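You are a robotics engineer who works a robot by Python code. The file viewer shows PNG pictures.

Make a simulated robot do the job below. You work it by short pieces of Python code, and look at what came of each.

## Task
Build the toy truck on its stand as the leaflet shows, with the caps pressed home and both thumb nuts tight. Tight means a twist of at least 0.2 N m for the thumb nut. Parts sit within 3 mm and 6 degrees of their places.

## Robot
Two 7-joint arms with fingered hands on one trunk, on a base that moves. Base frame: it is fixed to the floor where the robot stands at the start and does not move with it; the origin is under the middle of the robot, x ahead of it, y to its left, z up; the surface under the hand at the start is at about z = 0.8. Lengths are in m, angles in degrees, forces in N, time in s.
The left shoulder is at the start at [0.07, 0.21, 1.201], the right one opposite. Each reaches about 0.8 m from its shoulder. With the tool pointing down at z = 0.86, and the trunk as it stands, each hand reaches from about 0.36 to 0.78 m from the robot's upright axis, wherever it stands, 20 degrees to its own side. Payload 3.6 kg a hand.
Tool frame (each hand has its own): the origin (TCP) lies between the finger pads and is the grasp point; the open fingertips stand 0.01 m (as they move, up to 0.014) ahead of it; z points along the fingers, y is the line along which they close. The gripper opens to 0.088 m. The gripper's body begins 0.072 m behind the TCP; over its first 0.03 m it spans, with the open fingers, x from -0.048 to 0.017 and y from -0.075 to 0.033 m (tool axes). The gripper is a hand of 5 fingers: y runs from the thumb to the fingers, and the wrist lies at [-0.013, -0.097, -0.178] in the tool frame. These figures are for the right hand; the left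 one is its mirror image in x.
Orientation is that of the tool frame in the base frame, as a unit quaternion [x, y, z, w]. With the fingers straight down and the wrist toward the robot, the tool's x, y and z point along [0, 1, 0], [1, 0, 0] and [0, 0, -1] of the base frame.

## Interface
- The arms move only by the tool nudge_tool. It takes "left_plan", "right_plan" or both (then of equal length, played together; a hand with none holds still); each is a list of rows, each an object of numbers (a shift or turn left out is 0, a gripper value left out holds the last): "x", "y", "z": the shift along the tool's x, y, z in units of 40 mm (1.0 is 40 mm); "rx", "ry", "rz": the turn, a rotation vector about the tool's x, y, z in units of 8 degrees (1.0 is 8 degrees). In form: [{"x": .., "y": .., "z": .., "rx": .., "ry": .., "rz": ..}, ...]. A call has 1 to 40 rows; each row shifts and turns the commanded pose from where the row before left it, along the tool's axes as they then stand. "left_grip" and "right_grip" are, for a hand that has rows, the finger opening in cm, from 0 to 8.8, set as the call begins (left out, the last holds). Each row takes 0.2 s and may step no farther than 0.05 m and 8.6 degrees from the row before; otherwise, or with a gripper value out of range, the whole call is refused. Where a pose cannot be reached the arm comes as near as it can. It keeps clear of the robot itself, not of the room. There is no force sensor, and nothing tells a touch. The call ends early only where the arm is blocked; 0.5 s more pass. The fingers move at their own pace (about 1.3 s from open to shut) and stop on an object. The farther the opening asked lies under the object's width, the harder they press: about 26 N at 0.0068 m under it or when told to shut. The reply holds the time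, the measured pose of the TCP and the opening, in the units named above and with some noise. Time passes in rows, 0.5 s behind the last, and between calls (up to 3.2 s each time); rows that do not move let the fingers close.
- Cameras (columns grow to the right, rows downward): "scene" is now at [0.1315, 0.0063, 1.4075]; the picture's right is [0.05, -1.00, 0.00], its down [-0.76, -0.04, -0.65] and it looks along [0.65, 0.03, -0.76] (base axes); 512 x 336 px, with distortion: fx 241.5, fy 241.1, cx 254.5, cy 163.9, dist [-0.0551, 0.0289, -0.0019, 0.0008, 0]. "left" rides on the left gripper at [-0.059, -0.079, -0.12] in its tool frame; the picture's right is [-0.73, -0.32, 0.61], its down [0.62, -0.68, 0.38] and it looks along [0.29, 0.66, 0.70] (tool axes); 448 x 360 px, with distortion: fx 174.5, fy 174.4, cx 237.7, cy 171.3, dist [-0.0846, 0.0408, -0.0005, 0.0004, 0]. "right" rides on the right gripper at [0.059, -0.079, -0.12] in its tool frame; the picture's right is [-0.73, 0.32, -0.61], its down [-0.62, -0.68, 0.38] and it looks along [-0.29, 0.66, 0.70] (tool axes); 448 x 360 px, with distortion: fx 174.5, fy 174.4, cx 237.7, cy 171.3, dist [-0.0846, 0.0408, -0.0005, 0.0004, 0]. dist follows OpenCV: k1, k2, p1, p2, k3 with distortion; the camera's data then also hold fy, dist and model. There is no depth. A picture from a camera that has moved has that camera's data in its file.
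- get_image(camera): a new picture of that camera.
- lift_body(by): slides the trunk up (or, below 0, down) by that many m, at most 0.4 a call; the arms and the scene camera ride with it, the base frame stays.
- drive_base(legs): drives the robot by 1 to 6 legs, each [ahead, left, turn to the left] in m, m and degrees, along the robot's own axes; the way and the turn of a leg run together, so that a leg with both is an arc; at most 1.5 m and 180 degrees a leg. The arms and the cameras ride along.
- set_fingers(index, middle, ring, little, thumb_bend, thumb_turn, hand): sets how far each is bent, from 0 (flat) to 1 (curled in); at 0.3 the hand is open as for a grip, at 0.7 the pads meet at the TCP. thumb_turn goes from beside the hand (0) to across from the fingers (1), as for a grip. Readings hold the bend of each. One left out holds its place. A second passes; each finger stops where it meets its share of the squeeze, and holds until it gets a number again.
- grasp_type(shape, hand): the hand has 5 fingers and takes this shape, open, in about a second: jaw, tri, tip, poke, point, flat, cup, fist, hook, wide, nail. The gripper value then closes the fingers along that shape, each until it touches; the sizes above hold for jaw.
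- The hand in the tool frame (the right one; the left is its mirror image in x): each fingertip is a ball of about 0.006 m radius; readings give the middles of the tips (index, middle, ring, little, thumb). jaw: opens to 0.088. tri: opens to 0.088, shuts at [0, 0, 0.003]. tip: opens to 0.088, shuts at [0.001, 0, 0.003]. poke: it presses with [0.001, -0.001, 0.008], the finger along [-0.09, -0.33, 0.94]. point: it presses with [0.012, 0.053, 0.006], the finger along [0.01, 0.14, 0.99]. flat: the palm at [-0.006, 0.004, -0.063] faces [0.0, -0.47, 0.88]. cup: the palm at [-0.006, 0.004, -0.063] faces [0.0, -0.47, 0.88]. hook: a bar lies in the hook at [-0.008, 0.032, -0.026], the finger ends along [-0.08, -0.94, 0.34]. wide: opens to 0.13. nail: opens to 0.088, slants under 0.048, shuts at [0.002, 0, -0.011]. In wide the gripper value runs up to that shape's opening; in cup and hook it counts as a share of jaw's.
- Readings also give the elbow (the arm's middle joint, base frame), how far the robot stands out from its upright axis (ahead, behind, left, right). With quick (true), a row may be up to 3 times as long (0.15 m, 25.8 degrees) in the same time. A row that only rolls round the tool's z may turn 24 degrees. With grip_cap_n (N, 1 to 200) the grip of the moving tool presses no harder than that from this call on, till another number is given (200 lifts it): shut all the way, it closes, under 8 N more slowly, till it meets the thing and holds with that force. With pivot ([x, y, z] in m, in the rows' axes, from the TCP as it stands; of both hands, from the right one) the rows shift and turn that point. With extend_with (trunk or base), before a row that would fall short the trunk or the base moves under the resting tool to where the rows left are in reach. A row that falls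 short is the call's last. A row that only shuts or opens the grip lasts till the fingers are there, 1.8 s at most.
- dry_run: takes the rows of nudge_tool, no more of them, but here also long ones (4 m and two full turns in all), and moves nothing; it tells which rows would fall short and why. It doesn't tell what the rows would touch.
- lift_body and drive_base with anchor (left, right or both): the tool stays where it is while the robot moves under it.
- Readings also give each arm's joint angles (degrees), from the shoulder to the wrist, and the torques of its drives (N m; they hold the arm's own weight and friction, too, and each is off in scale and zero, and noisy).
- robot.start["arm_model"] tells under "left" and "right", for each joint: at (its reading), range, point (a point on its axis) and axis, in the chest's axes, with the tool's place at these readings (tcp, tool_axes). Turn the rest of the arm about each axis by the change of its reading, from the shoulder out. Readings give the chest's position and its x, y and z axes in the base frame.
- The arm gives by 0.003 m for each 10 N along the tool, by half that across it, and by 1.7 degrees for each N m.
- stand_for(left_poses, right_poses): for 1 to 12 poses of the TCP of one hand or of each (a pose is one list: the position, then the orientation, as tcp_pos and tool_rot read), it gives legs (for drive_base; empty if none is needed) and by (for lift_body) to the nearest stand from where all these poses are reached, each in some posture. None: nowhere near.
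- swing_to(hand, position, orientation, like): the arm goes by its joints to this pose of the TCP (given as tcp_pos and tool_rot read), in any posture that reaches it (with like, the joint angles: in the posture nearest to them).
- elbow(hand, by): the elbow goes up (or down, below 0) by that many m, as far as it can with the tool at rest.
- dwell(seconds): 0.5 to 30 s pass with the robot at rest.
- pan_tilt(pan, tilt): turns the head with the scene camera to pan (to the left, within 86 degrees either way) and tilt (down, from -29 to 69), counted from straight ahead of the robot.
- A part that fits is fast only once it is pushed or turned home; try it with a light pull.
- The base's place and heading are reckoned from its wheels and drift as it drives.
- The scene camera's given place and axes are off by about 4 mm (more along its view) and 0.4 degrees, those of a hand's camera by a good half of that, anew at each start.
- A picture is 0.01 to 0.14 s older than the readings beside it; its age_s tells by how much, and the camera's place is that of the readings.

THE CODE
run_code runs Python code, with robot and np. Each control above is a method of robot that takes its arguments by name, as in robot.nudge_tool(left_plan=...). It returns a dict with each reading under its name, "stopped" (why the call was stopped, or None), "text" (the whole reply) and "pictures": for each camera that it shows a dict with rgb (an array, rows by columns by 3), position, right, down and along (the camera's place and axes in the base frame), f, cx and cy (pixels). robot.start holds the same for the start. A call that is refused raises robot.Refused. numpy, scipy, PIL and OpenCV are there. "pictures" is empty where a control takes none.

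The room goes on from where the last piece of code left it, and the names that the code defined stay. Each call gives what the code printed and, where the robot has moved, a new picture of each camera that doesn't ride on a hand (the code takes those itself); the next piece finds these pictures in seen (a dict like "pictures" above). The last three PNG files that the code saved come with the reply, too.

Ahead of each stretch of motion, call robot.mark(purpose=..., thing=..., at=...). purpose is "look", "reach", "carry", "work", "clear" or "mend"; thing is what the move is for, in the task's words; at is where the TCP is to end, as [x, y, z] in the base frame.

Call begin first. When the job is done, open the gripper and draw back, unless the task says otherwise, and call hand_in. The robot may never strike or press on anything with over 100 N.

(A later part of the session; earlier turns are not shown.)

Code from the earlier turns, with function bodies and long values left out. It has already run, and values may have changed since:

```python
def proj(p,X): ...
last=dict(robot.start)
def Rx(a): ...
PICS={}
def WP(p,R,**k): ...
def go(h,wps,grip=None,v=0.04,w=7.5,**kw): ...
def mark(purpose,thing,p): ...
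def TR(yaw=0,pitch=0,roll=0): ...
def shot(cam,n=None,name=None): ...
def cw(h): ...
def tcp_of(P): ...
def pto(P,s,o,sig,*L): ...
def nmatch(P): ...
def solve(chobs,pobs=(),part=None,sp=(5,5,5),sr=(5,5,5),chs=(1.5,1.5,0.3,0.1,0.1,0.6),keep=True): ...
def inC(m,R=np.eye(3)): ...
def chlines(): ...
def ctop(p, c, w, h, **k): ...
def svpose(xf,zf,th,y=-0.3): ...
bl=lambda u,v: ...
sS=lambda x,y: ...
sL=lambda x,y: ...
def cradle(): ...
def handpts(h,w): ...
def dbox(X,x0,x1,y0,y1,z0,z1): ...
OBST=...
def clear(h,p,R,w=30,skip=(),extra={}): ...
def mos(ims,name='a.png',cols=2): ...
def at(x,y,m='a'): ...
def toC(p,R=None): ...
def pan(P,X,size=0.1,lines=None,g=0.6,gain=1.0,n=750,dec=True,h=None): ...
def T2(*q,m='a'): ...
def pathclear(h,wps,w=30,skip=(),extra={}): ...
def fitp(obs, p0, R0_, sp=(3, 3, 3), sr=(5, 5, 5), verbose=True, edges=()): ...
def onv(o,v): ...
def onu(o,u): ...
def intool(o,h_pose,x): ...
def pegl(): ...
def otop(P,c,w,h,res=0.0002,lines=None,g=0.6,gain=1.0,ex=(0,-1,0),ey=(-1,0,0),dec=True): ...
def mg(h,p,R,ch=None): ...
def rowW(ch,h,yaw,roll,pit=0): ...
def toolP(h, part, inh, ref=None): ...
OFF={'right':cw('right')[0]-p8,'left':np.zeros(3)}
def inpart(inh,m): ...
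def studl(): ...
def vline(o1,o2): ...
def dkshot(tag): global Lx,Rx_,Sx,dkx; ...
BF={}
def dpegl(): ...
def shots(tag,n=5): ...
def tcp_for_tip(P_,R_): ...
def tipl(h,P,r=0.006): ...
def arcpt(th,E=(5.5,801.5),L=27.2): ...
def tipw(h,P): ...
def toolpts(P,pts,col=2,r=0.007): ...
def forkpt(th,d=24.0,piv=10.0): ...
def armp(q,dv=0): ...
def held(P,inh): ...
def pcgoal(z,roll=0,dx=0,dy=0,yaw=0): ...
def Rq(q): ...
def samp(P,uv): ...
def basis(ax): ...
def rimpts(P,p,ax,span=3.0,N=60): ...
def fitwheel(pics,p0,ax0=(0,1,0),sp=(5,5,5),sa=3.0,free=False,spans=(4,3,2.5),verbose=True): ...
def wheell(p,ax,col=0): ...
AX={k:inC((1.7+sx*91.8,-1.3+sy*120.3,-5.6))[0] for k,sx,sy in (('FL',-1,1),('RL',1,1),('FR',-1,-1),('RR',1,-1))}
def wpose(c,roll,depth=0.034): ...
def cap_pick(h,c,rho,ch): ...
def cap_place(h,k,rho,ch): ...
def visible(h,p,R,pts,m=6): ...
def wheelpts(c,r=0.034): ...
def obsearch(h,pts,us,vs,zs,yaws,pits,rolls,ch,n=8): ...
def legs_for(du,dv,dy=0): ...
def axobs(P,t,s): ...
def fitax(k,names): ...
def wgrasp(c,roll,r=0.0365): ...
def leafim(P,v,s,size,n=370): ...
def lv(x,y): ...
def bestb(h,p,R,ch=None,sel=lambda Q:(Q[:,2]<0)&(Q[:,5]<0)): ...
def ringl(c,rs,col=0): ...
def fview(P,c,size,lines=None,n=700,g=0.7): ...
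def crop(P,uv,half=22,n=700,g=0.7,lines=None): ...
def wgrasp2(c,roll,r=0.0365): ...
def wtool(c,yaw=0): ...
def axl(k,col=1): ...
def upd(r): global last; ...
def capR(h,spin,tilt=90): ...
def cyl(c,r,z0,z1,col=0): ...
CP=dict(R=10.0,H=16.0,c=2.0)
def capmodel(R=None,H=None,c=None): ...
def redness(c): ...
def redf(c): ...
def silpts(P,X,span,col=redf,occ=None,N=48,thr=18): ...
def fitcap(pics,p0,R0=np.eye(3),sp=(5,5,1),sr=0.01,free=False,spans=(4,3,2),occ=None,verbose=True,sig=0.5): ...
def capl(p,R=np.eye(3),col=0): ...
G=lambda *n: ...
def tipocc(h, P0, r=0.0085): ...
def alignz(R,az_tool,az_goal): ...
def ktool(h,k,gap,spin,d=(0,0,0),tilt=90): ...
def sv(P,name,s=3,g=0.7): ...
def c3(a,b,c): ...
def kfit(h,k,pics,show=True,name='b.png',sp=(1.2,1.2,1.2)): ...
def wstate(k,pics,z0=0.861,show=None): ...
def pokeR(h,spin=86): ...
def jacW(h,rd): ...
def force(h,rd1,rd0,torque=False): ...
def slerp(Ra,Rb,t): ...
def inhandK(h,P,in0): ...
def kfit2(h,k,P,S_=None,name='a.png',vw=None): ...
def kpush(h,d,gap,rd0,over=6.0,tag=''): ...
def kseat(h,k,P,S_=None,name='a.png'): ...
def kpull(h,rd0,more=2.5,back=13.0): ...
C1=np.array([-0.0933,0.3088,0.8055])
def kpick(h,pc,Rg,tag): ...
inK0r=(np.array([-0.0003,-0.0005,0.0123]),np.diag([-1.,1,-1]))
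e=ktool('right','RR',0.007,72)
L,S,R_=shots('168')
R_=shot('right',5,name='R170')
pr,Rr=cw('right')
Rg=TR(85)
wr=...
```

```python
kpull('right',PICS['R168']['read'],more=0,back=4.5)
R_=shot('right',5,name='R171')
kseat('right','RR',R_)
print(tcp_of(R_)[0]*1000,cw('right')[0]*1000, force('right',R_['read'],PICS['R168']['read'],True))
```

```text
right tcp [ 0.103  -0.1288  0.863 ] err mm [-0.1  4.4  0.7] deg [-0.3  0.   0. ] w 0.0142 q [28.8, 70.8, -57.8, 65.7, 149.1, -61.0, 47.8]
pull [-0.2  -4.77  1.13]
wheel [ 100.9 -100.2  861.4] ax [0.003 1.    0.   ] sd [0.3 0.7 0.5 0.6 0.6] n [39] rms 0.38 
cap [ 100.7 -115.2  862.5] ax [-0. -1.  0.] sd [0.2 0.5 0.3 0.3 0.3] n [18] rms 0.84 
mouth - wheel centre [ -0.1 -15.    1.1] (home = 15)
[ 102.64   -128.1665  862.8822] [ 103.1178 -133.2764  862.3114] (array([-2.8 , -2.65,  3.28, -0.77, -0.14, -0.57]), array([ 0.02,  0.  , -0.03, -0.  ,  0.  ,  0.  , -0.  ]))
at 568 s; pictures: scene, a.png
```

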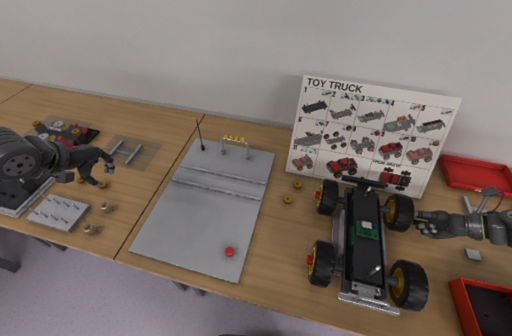

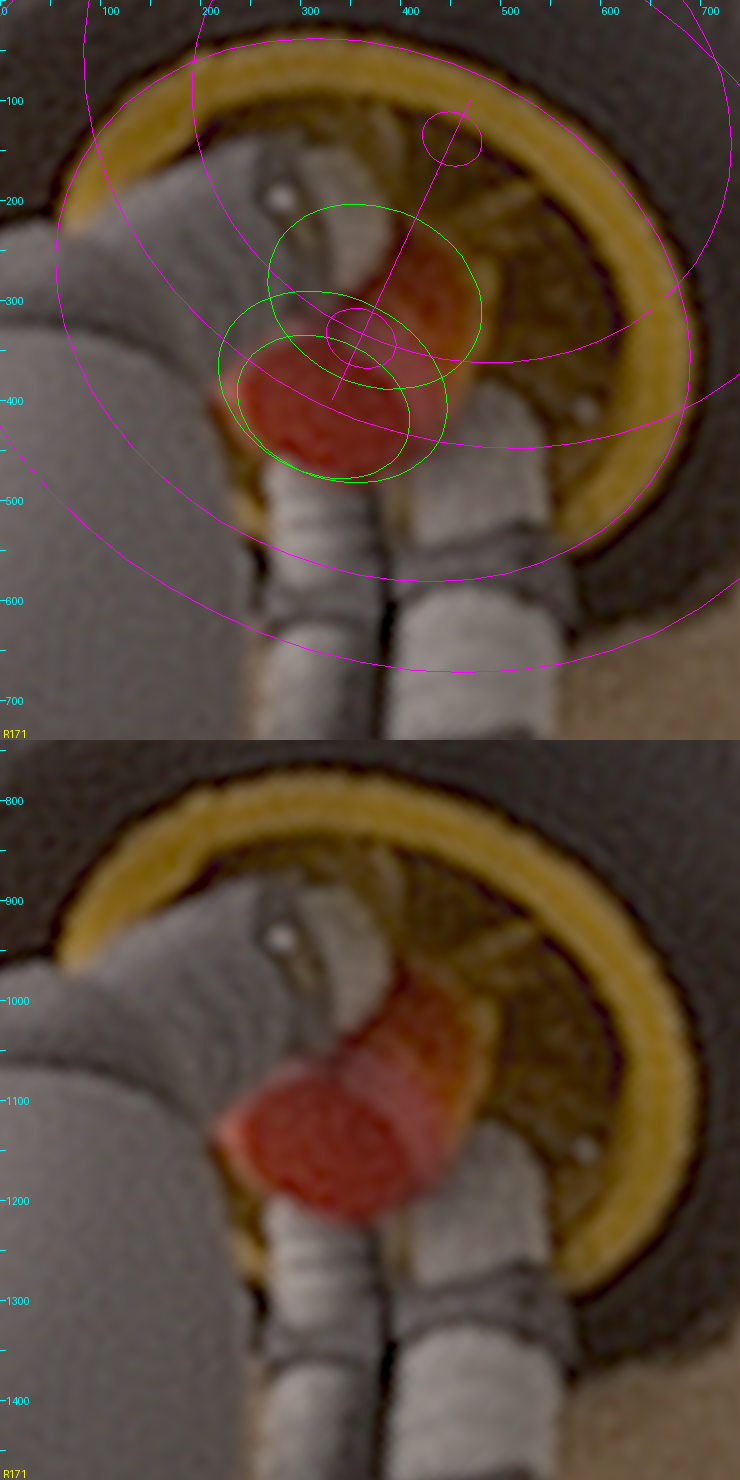

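```python
pr,Rr=cw('right'); Rg=TR(85)
wr=[WP(pr+[0,0.003,0],Rr,v=0.0012),WP(pr+[0,-0.018,0.003],slerp(Rr,Rg,0.02),v=0.008),WP(pr+[-0.005,-0.04,0.055],slerp(Rr,Rg,0.12),v=0.025),WP(np.array([0.07,-0.115,0.972]),slerp(Rr,Rg,0.35)),WP(np.array([-0.03,0.16,0.965]),slerp(Rr,Rg,0.8)),WP(np.array([-0.088,0.295,0.885]),slerp(Rr,Rg,0.97)),WP(np.array([-0.0935,0.3065,0.85]),Rg,v=0.018)]
mark('reach','cap',wr[-1]['p'])
go('right',wr,w=6,grip=2.8)
L,S,R_=shots('172')
CP.update(R=10.6,H=17.7)
pc,Rc_=fitcap([R_],C1,occ=tipocc('right',R_),sp=(4,4,0.01),free=True)
pt,Rt=tcp_of(R_); print(pt*1000,cw('right')[0]*1000); print((np.array(R_['read']['right_fingertips'])*1000).round(1))
ln=capl(pc,Rc_)
mos([pan(R_,pc,0.12,lines=ln,n=740),pan(S,AX['RR'],0.15,n=740)],'a.png',2)
```

```text
right tcp [-0.0951  0.3095  0.8474] err mm [-1.6  3.  -2.6] deg [-0.3 -0.  -0. ] w 0.0284 q [46.8, 24.3, -80.6, 114.6, 42.7, -60.7, 12.5]
cap [-92.6 308.5 805.5] ax [ 0. -0.  1.] sd [0.4 0.2 0.  0.  0. ] n [36] rms 0.32 [10.1 17.6  2.9]
[-94.1566 310.0654 846.986 ] [-93.5045 306.5062 850.    ]
[[  7.2  20.1   2.8]
 [ -6.7  20.    3.3]
 [-20.7  -6.1 -46.4]
 [-30.6  -7.6 -51.7]
 [ -0.5 -20.6   1.5]]
at 577 s; pictures: scene, a.png
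```

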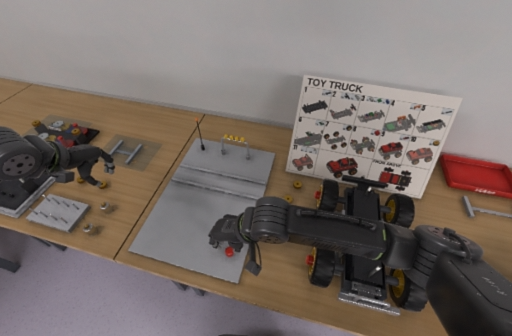

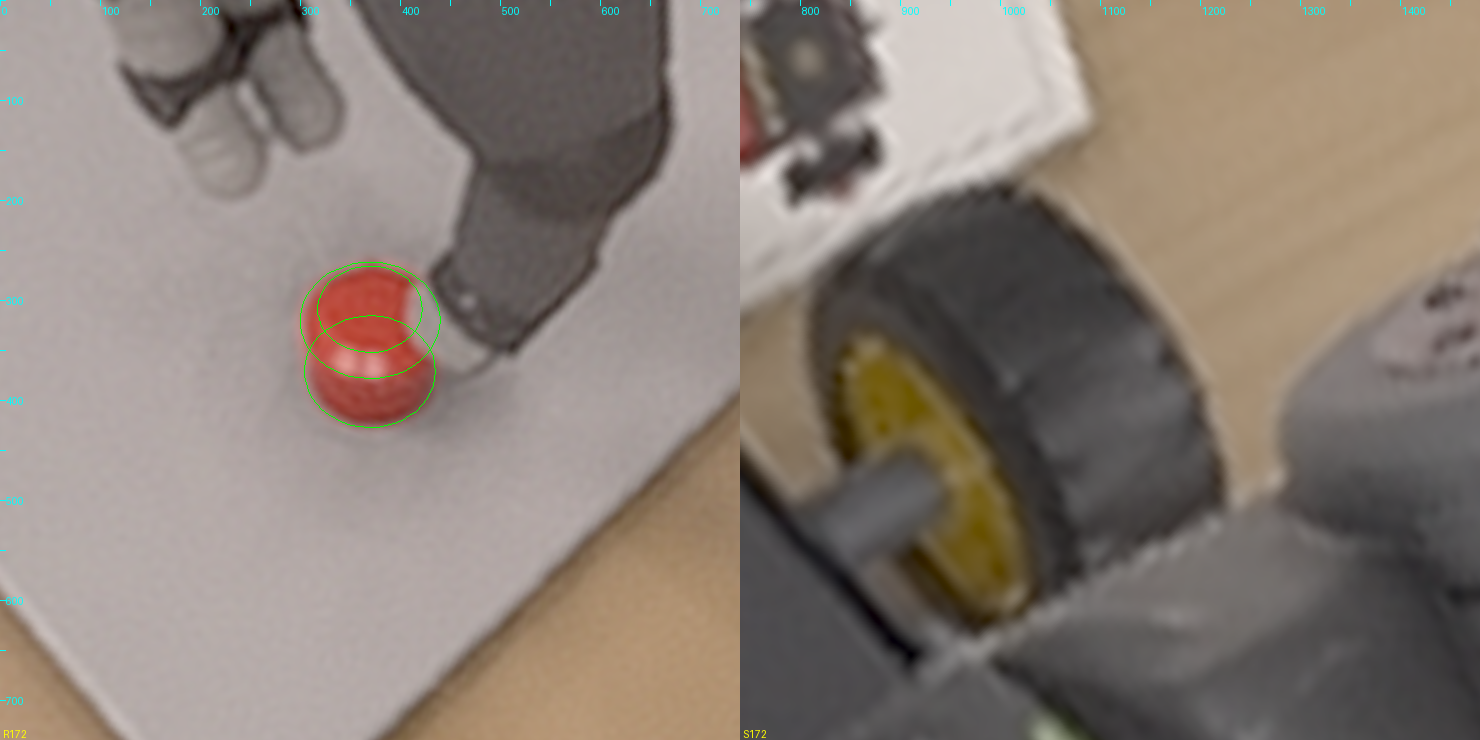

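```python
ok=kpick('right',pc,TR(85),'172')
R_=shot('right',5,name='R173')
inK,p,R=inhandK('right',R_,inK0r)
uv=proj(R_,p[None])[0]
mos([crop(R_,uv+[4,-4],half=28,n=740,lines=capl(p,R)),crop(PICS['R167'],uv+[4,-4],half=28,n=740)],'a.png',2)
print(OBST['body'],OBST['cab'])
inK=(np.array([-0.0007,0.0001,0.0126]),np.diag([-1.,1,-1]))
for sp_ in (65,72,80,88):
    print(sp_,[(g_,clear('right',*ktool('right','FR',g_/1000,sp_),15,skip=('wFR','axF'))) for g_ in (-12,0,4,8,15)],mg('right',*ktool('right','FR',0.005,sp_)))
```

```text
right tcp [-0.0922  0.3062  0.819 ] err mm [-0.2  1.3 -2. ] deg [-0.3 -0.  -0. ] w 0.0284 q [44.5, 24.5, -81.9, 111.1, 41.2, -56.9, 10.4]
cap [-92.3 307.9 805.5] ax [-0.  0.  1.] sd [0.1 0.1 0.  0.  0. ] n [40] rms 0.38 
cap - tcp [ -0.4   0.5 -13.6]
right tcp [-0.092   0.306   0.8191] err mm [-0.1  1.1 -1.9] deg [-0.5  0.1 -0. ] w 0.0156 q [44.5, 24.5, -81.9, 111.1, 41.2, -56.9, 10.4]
tri 0.0156 bend [0.63, 0.64, 1.0, 1.0, 0.62, 1.0] tips [[6.7, 12.5, 2.8], [-7.5, 12.8, 2.0], [-21.5, -4.8, -53.9], [-30.2, -6.4, -58.5], [-0.6, -14.9, 2.2]]
right tcp [-0.0902  0.2964  0.8527] err mm [-0.3  3.5 -3.3] deg [-0.3 -0.  -0. ] w 0.0151 q [47.9, 27.0, -80.6, 116.8, 44.3, -60.3, 12.4]
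cap [-89.3 297.1 839.1] ax [-0.088 -0.019  0.996] sd [0.6 0.8 1.4 5.4 2.7] n [29] rms 0.59 
inhand [-0.4  1.1 14.3] [ 0.086 -0.035 -0.996] tips [[8.1, 13.1, 4.2], [-7.3, 12.8, 3.1], [-0.6, -14.9, 2.2]] (array([0.651 , 0.0629]), np.float64(15.015097756535313))
(-150, -26, -345, -228, 800, 848) (-142, -25, -430, -338, 800, 887)
65 [(-12, (10, 'body', 17)), (0, (-1, 'body', 17)), (4, (-3, 'body', 17)), (8, (-4, 'body', 17)), (15, (-4, 'body', 17))] 14
72 [(-12, (12, 'body', 17)), (0, (3, 'body', 17)), (4, (1, 'body', 17)), (8, (1, 'body', 17)), (15, (1, 'body', 17))] 13
80 [(-12, (15, 'body', 17)), (0, (7, 'body', 17)), (4, (6, 'body', 17)), (8, (6, 'body', 17)), (15, (3, 'body', 8))] 12
88 [(-12, (16, 'body', 19)), (0, (11, 'body', 19)), (4, (10, 'body', 19)), (8, (10, 'body', 8)), (15, (3, 'body', 8))] 11
at 582 s; pictures: scene, a.png
```

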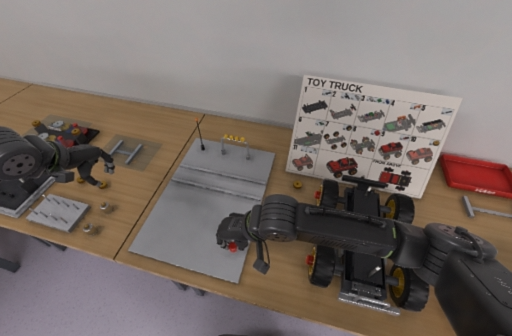

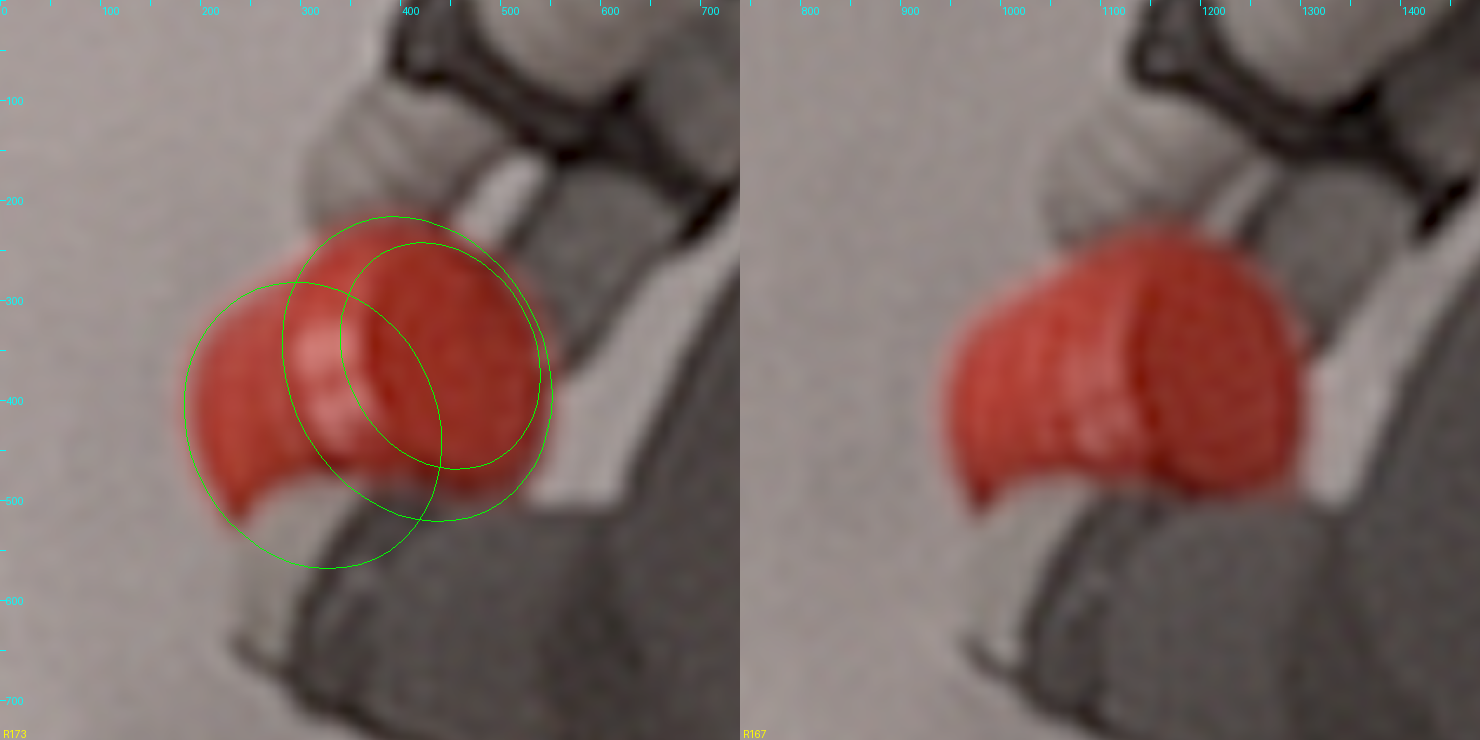

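```python
inK=(np.array([-0.0005,0.0003,0.0133]),np.diag([-1.,1,-1]))
AX['FR']=np.array([-0.0830,-0.1250,0.8613])
OFF['right']=np.array([0.0,-0.001,0.001])
pr,Rr=cw('right'); e=ktool('right','FR',0.007,86,tilt=88); print(e)
e2=ktool('right','FR',0.012,86,d=(0,0,14),tilt=82); e3=ktool('right','FR',0.02,86,d=(3,0,65),tilt=68)
wr=[WP(np.array([-0.08,0.26,0.89]),slerp(Rr,e[1],0.03),v=0.025),WP(np.array([-0.05,0.15,0.972]),slerp(Rr,e[1],0.16)),WP(np.array([-0.045,-0.0,0.99]),slerp(Rr,e[1],0.4)),WP(np.array([-0.06,-0.125,0.975]),slerp(Rr,e[1],0.6)),WP(*e3,v=0.025),WP(*e2,v=0.018),WP(*e,v=0.005)]
print(pathclear('right',wr,15))
print(go('right',wr,w=6,dry=True)['text'][:300])
```

```text
(array([-0.0825, -0.1463,  0.8631]), array([[ 0.9976,  0.0698, -0.    ],
       [ 0.0024, -0.0348,  0.9994],
       [ 0.0697, -0.997 , -0.0349]]))
[(50, 'mat', 9), (66, 'mat', 9), (83, 'mat', 1), (78, 'wFL', 11), (67, 'wFL', 10), (58, 'wFL', 9), (59, 'wFL', 9), (57, 'wFL', 1), (59, 'wFL', 1), (57, 'studF', 9), (47, 'studF', 9), (45, 'studF', 9), (49, 'studF', 9), (59, 'studF', 0), (54, 'wFR', 1), (50, 'wFR', 1), (46, 'wFR', 1), (42, 'wFR', 1), (38, 'wFR', 1), (36, 'wFR', 1), (34, 'wFR', 1), (33, 'wFR', 1), (32, 'wFR', 0), (30, 'wFR', 0), (29, 'wFR', 0), (30, 'wFR', 0), (23, 'wFR', 9), (12, 'body', 7), (8, 'body', 7), (5, 'body', 8), (5, 'body', 8), (7, 'body', 8), (9, 'body', 8)]
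38 rows: every row is in reach
every row is in reach
right fingertips at the last pose, as now bent (base frame): [[0.452, 0.033, 0.85], [0.437, 0.037, 0.849], [0.407, -0.014, 0.868], [0.396, -0.015, 0.868], [0.442, 0.035, 0.878]]
at 582 s; pictures: scene
```

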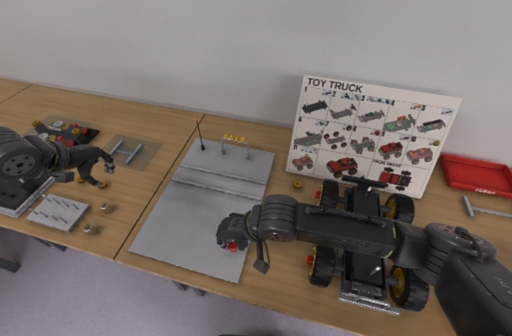

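```python
e=ktool('right','FR',0.0055,86,tilt=88); e2=ktool('right','FR',0.008,86,d=(0,0,14),tilt=84); e3=ktool('right','FR',0.015,86,d=(3,0,65),tilt=68)
wr[4:]=[WP(*e3,v=0.025),WP(*e2,v=0.016),WP(*e,v=0.004)]
print(pathclear('right',wr,15)[-14:])
mark('carry','cap',e[0])
go('right',wr,w=6)
L,S,R_=shots('174')
CP.update(R=10.9,H=17.9)
d=kfit2('right','FR',R_,S)
fitwheel([R_],AX['FR']+[0,0.027,-0.001],sp=(3,3,3),sa=0.7)
print(tcp_of(R_)[0]*1000,cw('right')[0]*1000,(np.array(R_['read']['right_fingertips'])*1000).round(1)[[0,1,4]].tolist())
```

```text
[(33, 'wFR', 1), (31, 'wFR', 1), (30, 'wFR', 1), (27, 'wFR', 0), (25, 'wFR', 0), (25, 'wFR', 0), (19, 'wFR', 9), (15, 'body', 7), (11, 'body', 8), (9, 'body', 8), (8, 'body', 8), (8, 'body', 8), (9, 'body', 8), (9, 'axF', 9)]
right tcp [-0.0819 -0.1441  0.8632] err mm [0.7 0.7 0.1] deg [-0.3  0.1  0.2] w 0.0159 q [39.9, 96.5, -97.1, 98.3, 165.1, -48.8, 38.4]
wheel [-83.2 -99.  860.5] ax [ 0.02   0.999 -0.026] sd [0.3 0.4 0.3 0.5 0.6] n [47, 54] rms 0.55 
cap [ -83.7 -129.5  863.6] ax [ 0.001 -0.999  0.033] sd [0.3 0.5 0.6 2.9 2. ] n [24, 9] rms 0.52 
held [ -83.9 -129.4  862.2] own-cam cap [ -83.7 -129.4  863.6] [-0.002 -1.     0.03 ] wheel [-83.6 -99.  861.1] => cap-axle [-0.1 -3.5  1.5]
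wheel [-83.7 -99.  861. ] ax [-0.002  1.    -0.007] sd [0.4 0.7 0.6 0.6 0.7] n [46] rms 0.44 
[ -83.4003 -142.7203  863.1109] [ -82.5244 -144.7771  863.0981] [[7.4, 11.3, 2.6], [-8.0, 11.8, 3.0], [-0.6, -14.9, 2.2]]
at 590 s; pictures: scene, a.png
```

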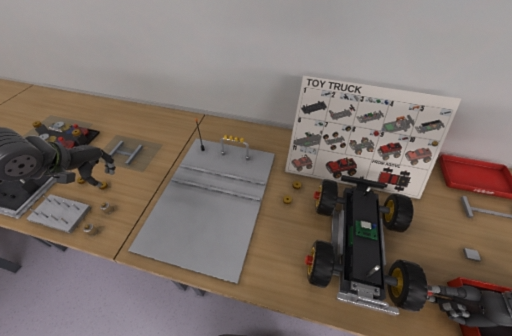

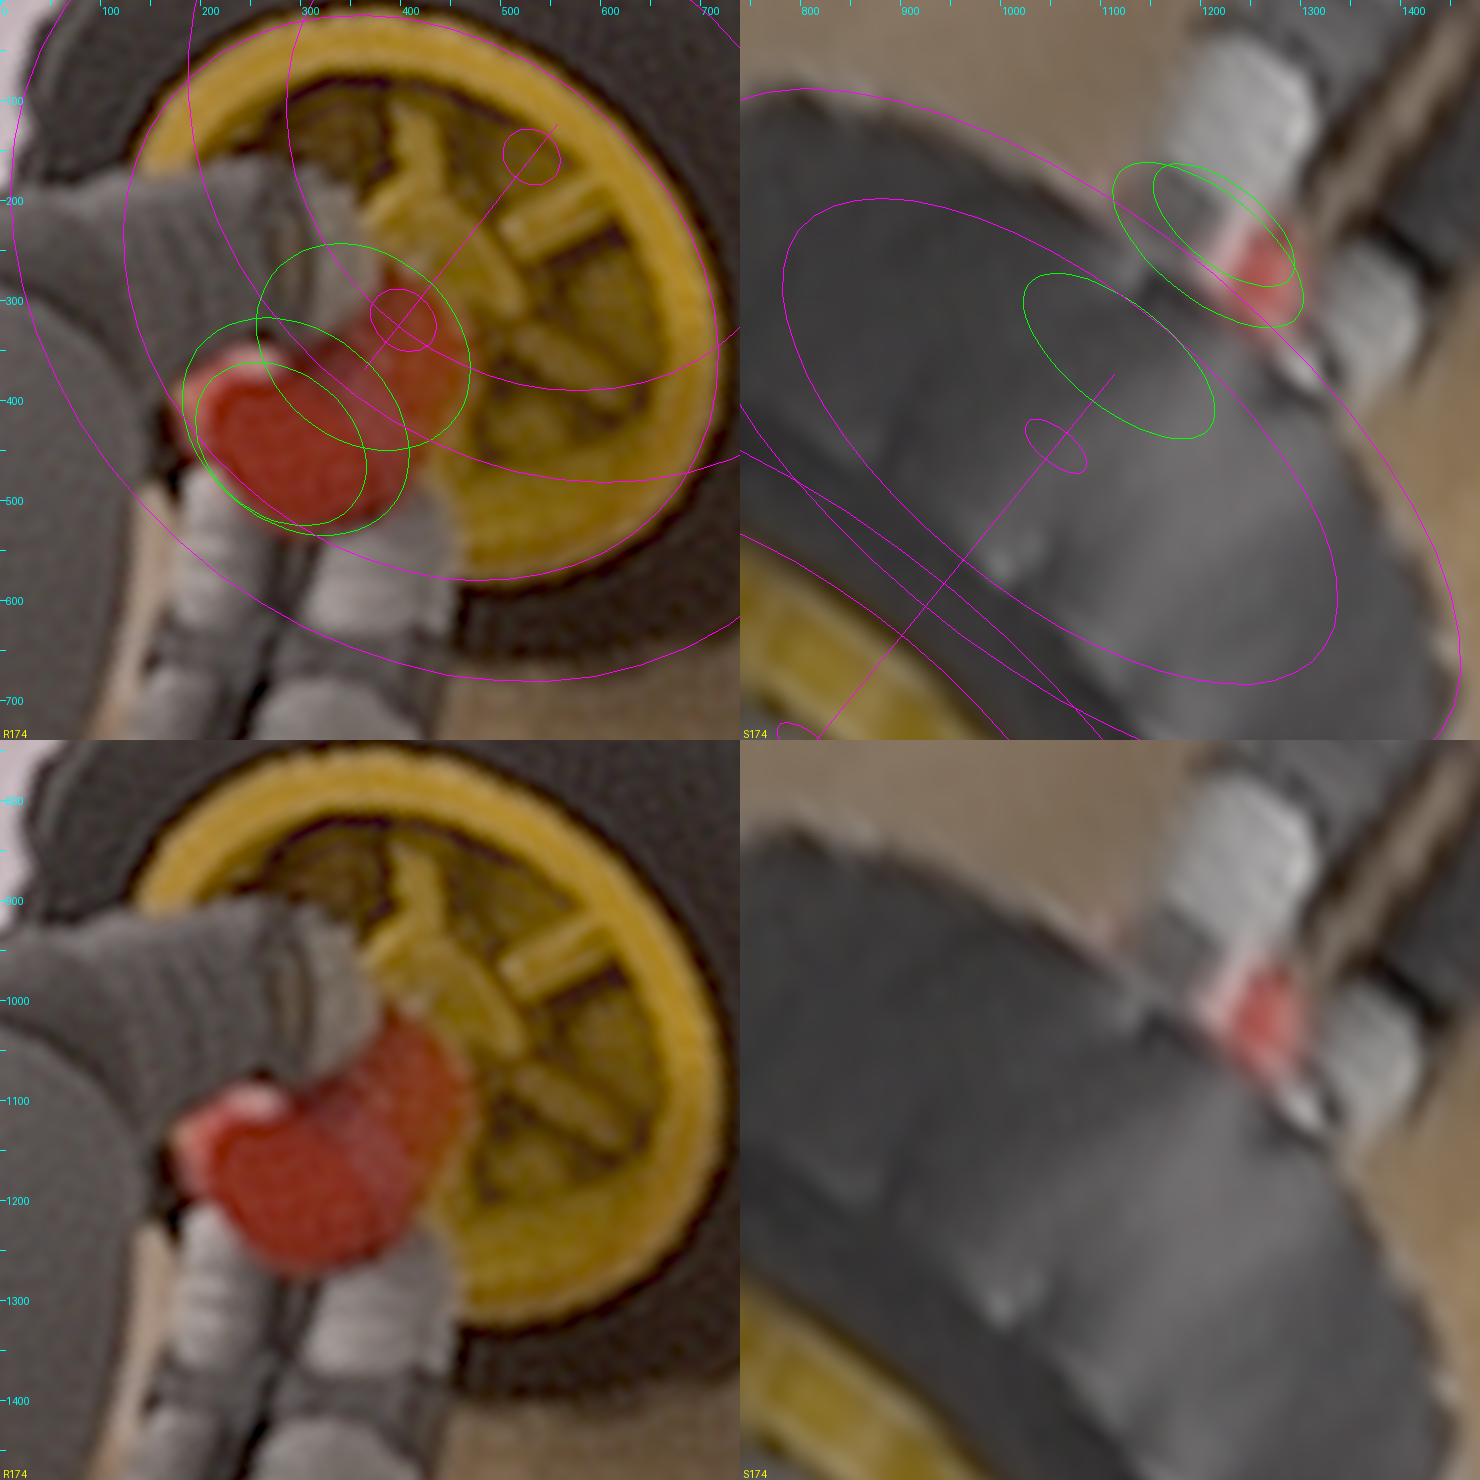

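```python
ok=kpush('right',(0.0,-1.3),3.7,R_['read'],over=7.5)
R_=shot('right',5,name='R175')
kseat('right','FR',R_,name='b.png')
print(tcp_of(R_)[0]*1000,cw('right')[0]*1000)
```

```text
right tcp [-0.0825 -0.133   0.8611] err mm [ 0.1  2.1 -0.7] deg [-0.5  0.   0.2] w 0.0159 q [41.5, 97.2, -97.7, 101.1, 163.5, -47.0, 40.6]
force [-0.38  0.07  0.4 ]
right tcp [-0.0825 -0.1236  0.8617] err mm [ 0.  -2.3 -0.1] deg [-0.5  0.   0. ] w 0.0159 q [41.4, 97.1, -97.3, 102.9, 162.7, -45.1, 41.8]
force [ 0.75 10.06 -0.5 ] [[8.0, 11.6, 2.8], [-8.0, 11.8, 3.0], [-0.6, -14.9, 2.2]]
wheel [-83.  -97.6 861.1] ax [ 0.003  1.    -0.002] sd [0.4 0.7 0.5 0.6 0.6] n [40] rms 0.33 
cap [ -82.9 -110.9  862.1] ax [ 0.001 -1.    -0.   ] sd [0.3 0.4 0.3 0.3 0.3] n [16] rms 0.44 
mouth - wheel centre [  0.2 -13.3   0.9] (home = 15)
[ -82.9946 -122.9861  861.3187] [ -82.5244 -121.3771  861.7981]
at 594 s; pictures: scene, b.png
```

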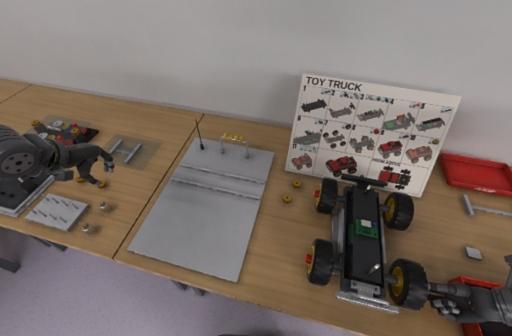

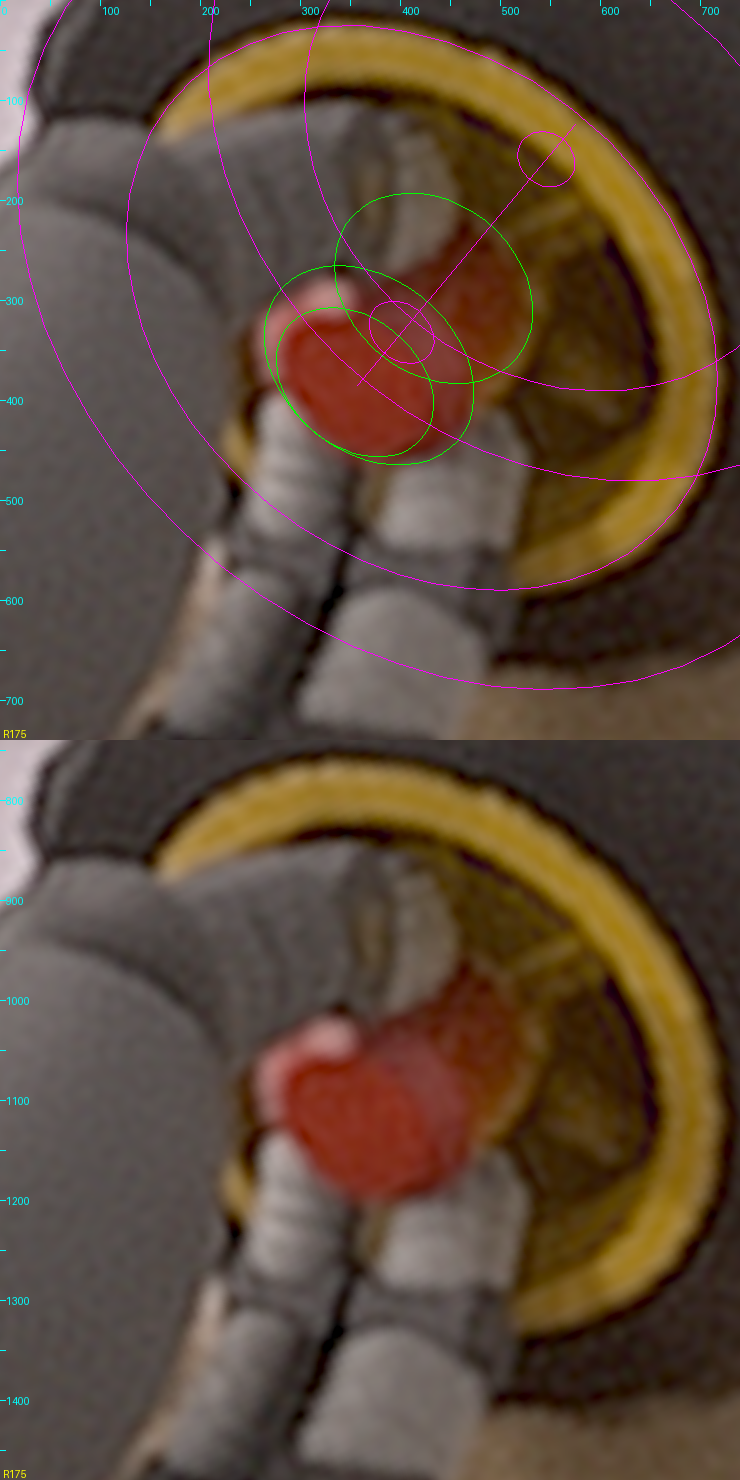

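```python
kpull('right',PICS['R174']['read'],more=1.0,back=13.5)
R_=shot('right',5,name='R176')
kseat('right','FR',R_,name='b.png')
print(tcp_of(R_)[0]*1000,cw('right')[0]*1000)
print(BF)
```

```text
right tcp [-0.0815 -0.1217  0.8615] err mm [ 1.  -1.3 -0.3] deg [-0.5  0.   0. ] w 0.0159 q [41.3, 97.1, -97.3, 103.1, 162.7, -44.9, 41.9]
press [ 0.68 12.66 -1.54] [[8.0, 11.6, 2.8], [-8.0, 11.8, 3.0], [-0.6, -14.9, 2.2]]
right tcp [-0.0821 -0.1279  0.8607] err mm [ 0.4  6.  -1.1] deg [-0.4  0.1  0.2] w 0.0143 q [41.2, 97.0, -97.4, 101.6, 163.5, -46.5, 40.7]
pull [-1.11 -3.79  0.84]
wheel [-82.6 -99.  860.3] ax [ 0.005  1.    -0.001] sd [0.4 0.7 0.5 0.7 0.6] n [41] rms 0.41 
cap [ -82.6 -114.1  861.3] ax [-0. -1. -0.] sd [0.2 0.4 0.3 0.3 0.3] n [17] rms 0.57 
mouth - wheel centre [  0.1 -15.2   1. ] (home = 15)
[ -83.0029 -127.7565  860.796 ] [ -82.5244 -133.8771  861.7981]
{'holeF': array([-0.0823, -0.4848,  0.8466]), 'holeR': array([-0.0891, -0.2746,  0.8216]), 'ant': array([-0.0354, -0.4423,  0.854 ]), 'tailFarTop': array([-0.0287, -0.2299,  0.847 ]), 'tailFarBot': array([-0.0275, -0.2282,  0.8038]), 'tailNearTop': array([-0.1483, -0.2402,  0.8361]), 'tailNearBot': array([-0.15  , -0.2356,  0.7946]), 'hoodFar': array([-0.0139, -0.5369,  0.8363]), 'hoodNear': array([-0.1427, -0.5319,  0.8446]), 'roofRF': array([-0.0394, -0.343 ,  0.8866]), 'roofRN': array([-0.1361, -0.3488,  0.8865]), 'roofFF': array([-0.0371, -0.3996,  0.8867]), 'roofFN': array([-0.1328, -0.4038,  0.8848]), 'cabRF': array([-0.0283, -0.3386,  0.8504]), 'cabRN': array([-0.1422, -0.3456,  0.8428]), 'sockN': array([-0.1295, -0.3248,  0.8338]), 'sockF': array([-0.0423, -0.3236,  0.8299])}
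at 596 s; pictures: scene, b.png
```

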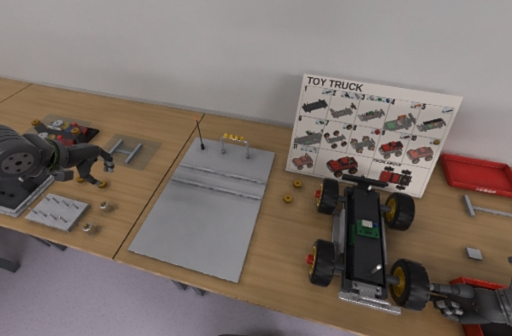

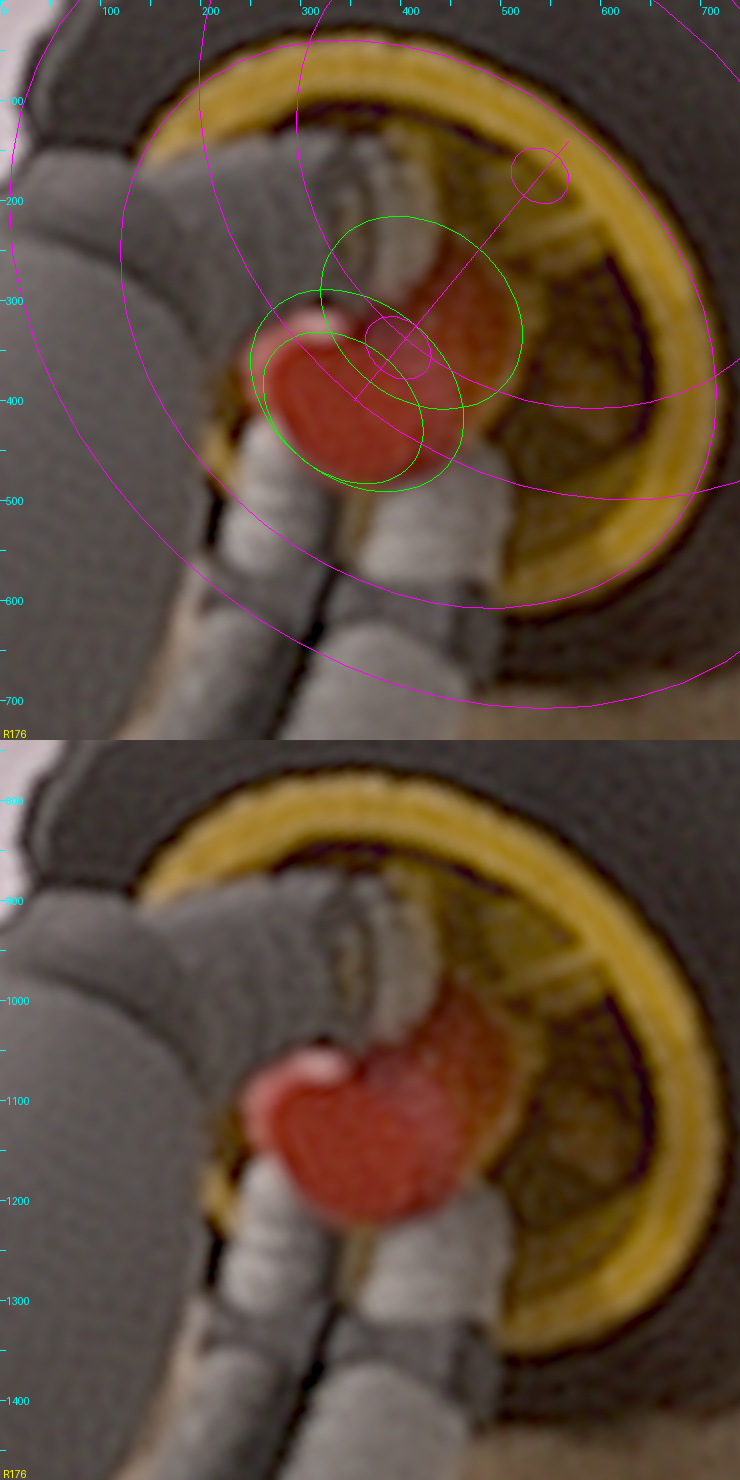

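```python
kpull('right',PICS['R174']['read'],more=0,back=3.0)
R_=shot('right',5,name='R177')
kseat('right','FR',R_,name='b.png')
print(tcp_of(R_)[0]*1000,cw('right')[0]*1000)
```

```text
right tcp [-0.0821 -0.133   0.863 ] err mm [0.4 3.9 1.2] deg [-0.3  0.1  0.1] w 0.0139 q [41.2, 97.2, -97.4, 100.9, 163.6, -47.2, 40.4]
pull [-0.2   0.12  0.5 ]
wheel [-82.3 -99.  861.6] ax [ 0.004  1.    -0.003] sd [0.4 0.7 0.5 0.6 0.6] n [43] rms 0.25 
cap [ -82.6 -119.3  862.6] ax [-0. -1. -0.] sd [0.2 0.4 0.3 0.3 0.3] n [22] rms 0.55 
mouth - wheel centre [ -0.2 -20.4   1. ] (home = 15)
[ -83.0345 -132.7841  862.1515] [ -82.5244 -136.8771  861.7981]
at 598 s; pictures: scene, b.png
```

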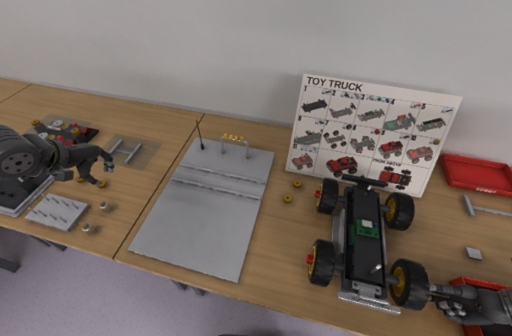

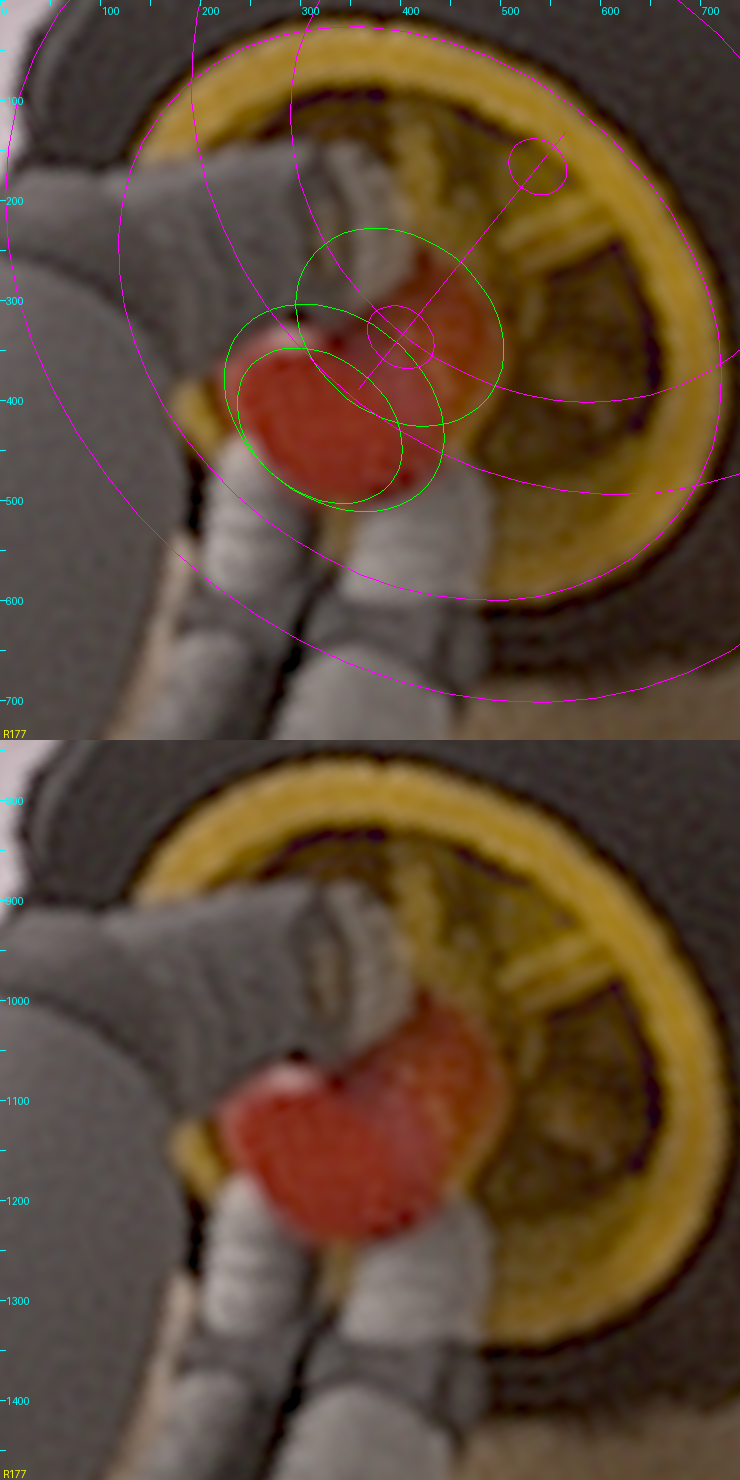

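```python
pr,Rr=cw('right'); Rn=Rx(1.0)@Rr; print(Rr[:,2],Rn[:,2])
tg=np.array([pr[0],-0.1185,pr[2]-0.0003])
mark('mend','cap',tg)
go('right',[WP(tg,Rn,v=0.002)],w=1)
print('press',force('right',last,PICS['R177']['read'])[0],(np.array(last['right_fingertips'])*1000).round(1)[[0,1,4]].tolist())
R_=shot('right',5,name='R178'); kseat('right','FR',R_,name='a.png'); print(tcp_of(R_)[0]*1000,cw('right')[0]*1000)
go('right',[WP(tg+[0,-0.009,0],Rn,v=0.002)],w=1)
print('relax',force('right',last,PICS['R177']['read'])[0])
R_=shot('right',5,name='R179'); kseat('right','FR',R_,name='b.png'); print(tcp_of(R_)[0]*1000,cw('right')[0]*1000)
```

```text
[-0.      0.9994 -0.0349] [-0.      0.9998 -0.0175]
right tcp [-0.0818 -0.1212  0.8608] err mm [ 0.7 -2.7 -0.7] deg [-0.4  0.2 -0.1] w 0.015 q [41.0, 96.5, -97.4, 102.6, 164.3, -45.3, 40.6]
press [ 0.59 13.87 -2.42] [[7.0, 11.1, 1.9], [-8.1, 11.2, 1.6], [0.3, -15.8, 3.1]]
wheel [-82.4 -97.6 861.1] ax [ 0.004  1.    -0.002] sd [0.4 0.7 0.5 0.6 0.6] n [38] rms 0.24 
cap [ -82.1 -111.2  862.1] ax [ 0.001 -1.    -0.001] sd [0.3 0.5 0.3 0.3 0.3] n [16] rms 0.86 
mouth - wheel centre [  0.4 -13.7   0.9] (home = 15)
[ -82.4249 -120.8451  860.2325] [ -82.5244 -118.5     861.4981]
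right tcp [-0.083  -0.1245  0.8613] err mm [-0.5  3.  -0.2] deg [-0.4  0.3 -0.2] w 0.0146 q [40.9, 96.6, -97.5, 101.8, 164.7, -46.3, 40.0]
relax [0.07 1.63 0.61]
wheel [-83.6 -98.5 861.3] ax [ 0.008  1.    -0.003] sd [0.4 0.7 0.5 0.8 0.6] n [39] rms 0.33 
cap [ -83.7 -113.4  862.3] ax [-0. -1.  0.] sd [0.2 0.4 0.3 0.3 0.3] n [16] rms 0.6 
mouth - wheel centre [  0.1 -14.8   1. ] (home = 15)
[ -83.7445 -124.3514  861.2081] [ -82.5244 -127.5     861.4981]
at 602 s; pictures: scene, a.png, b.png
```

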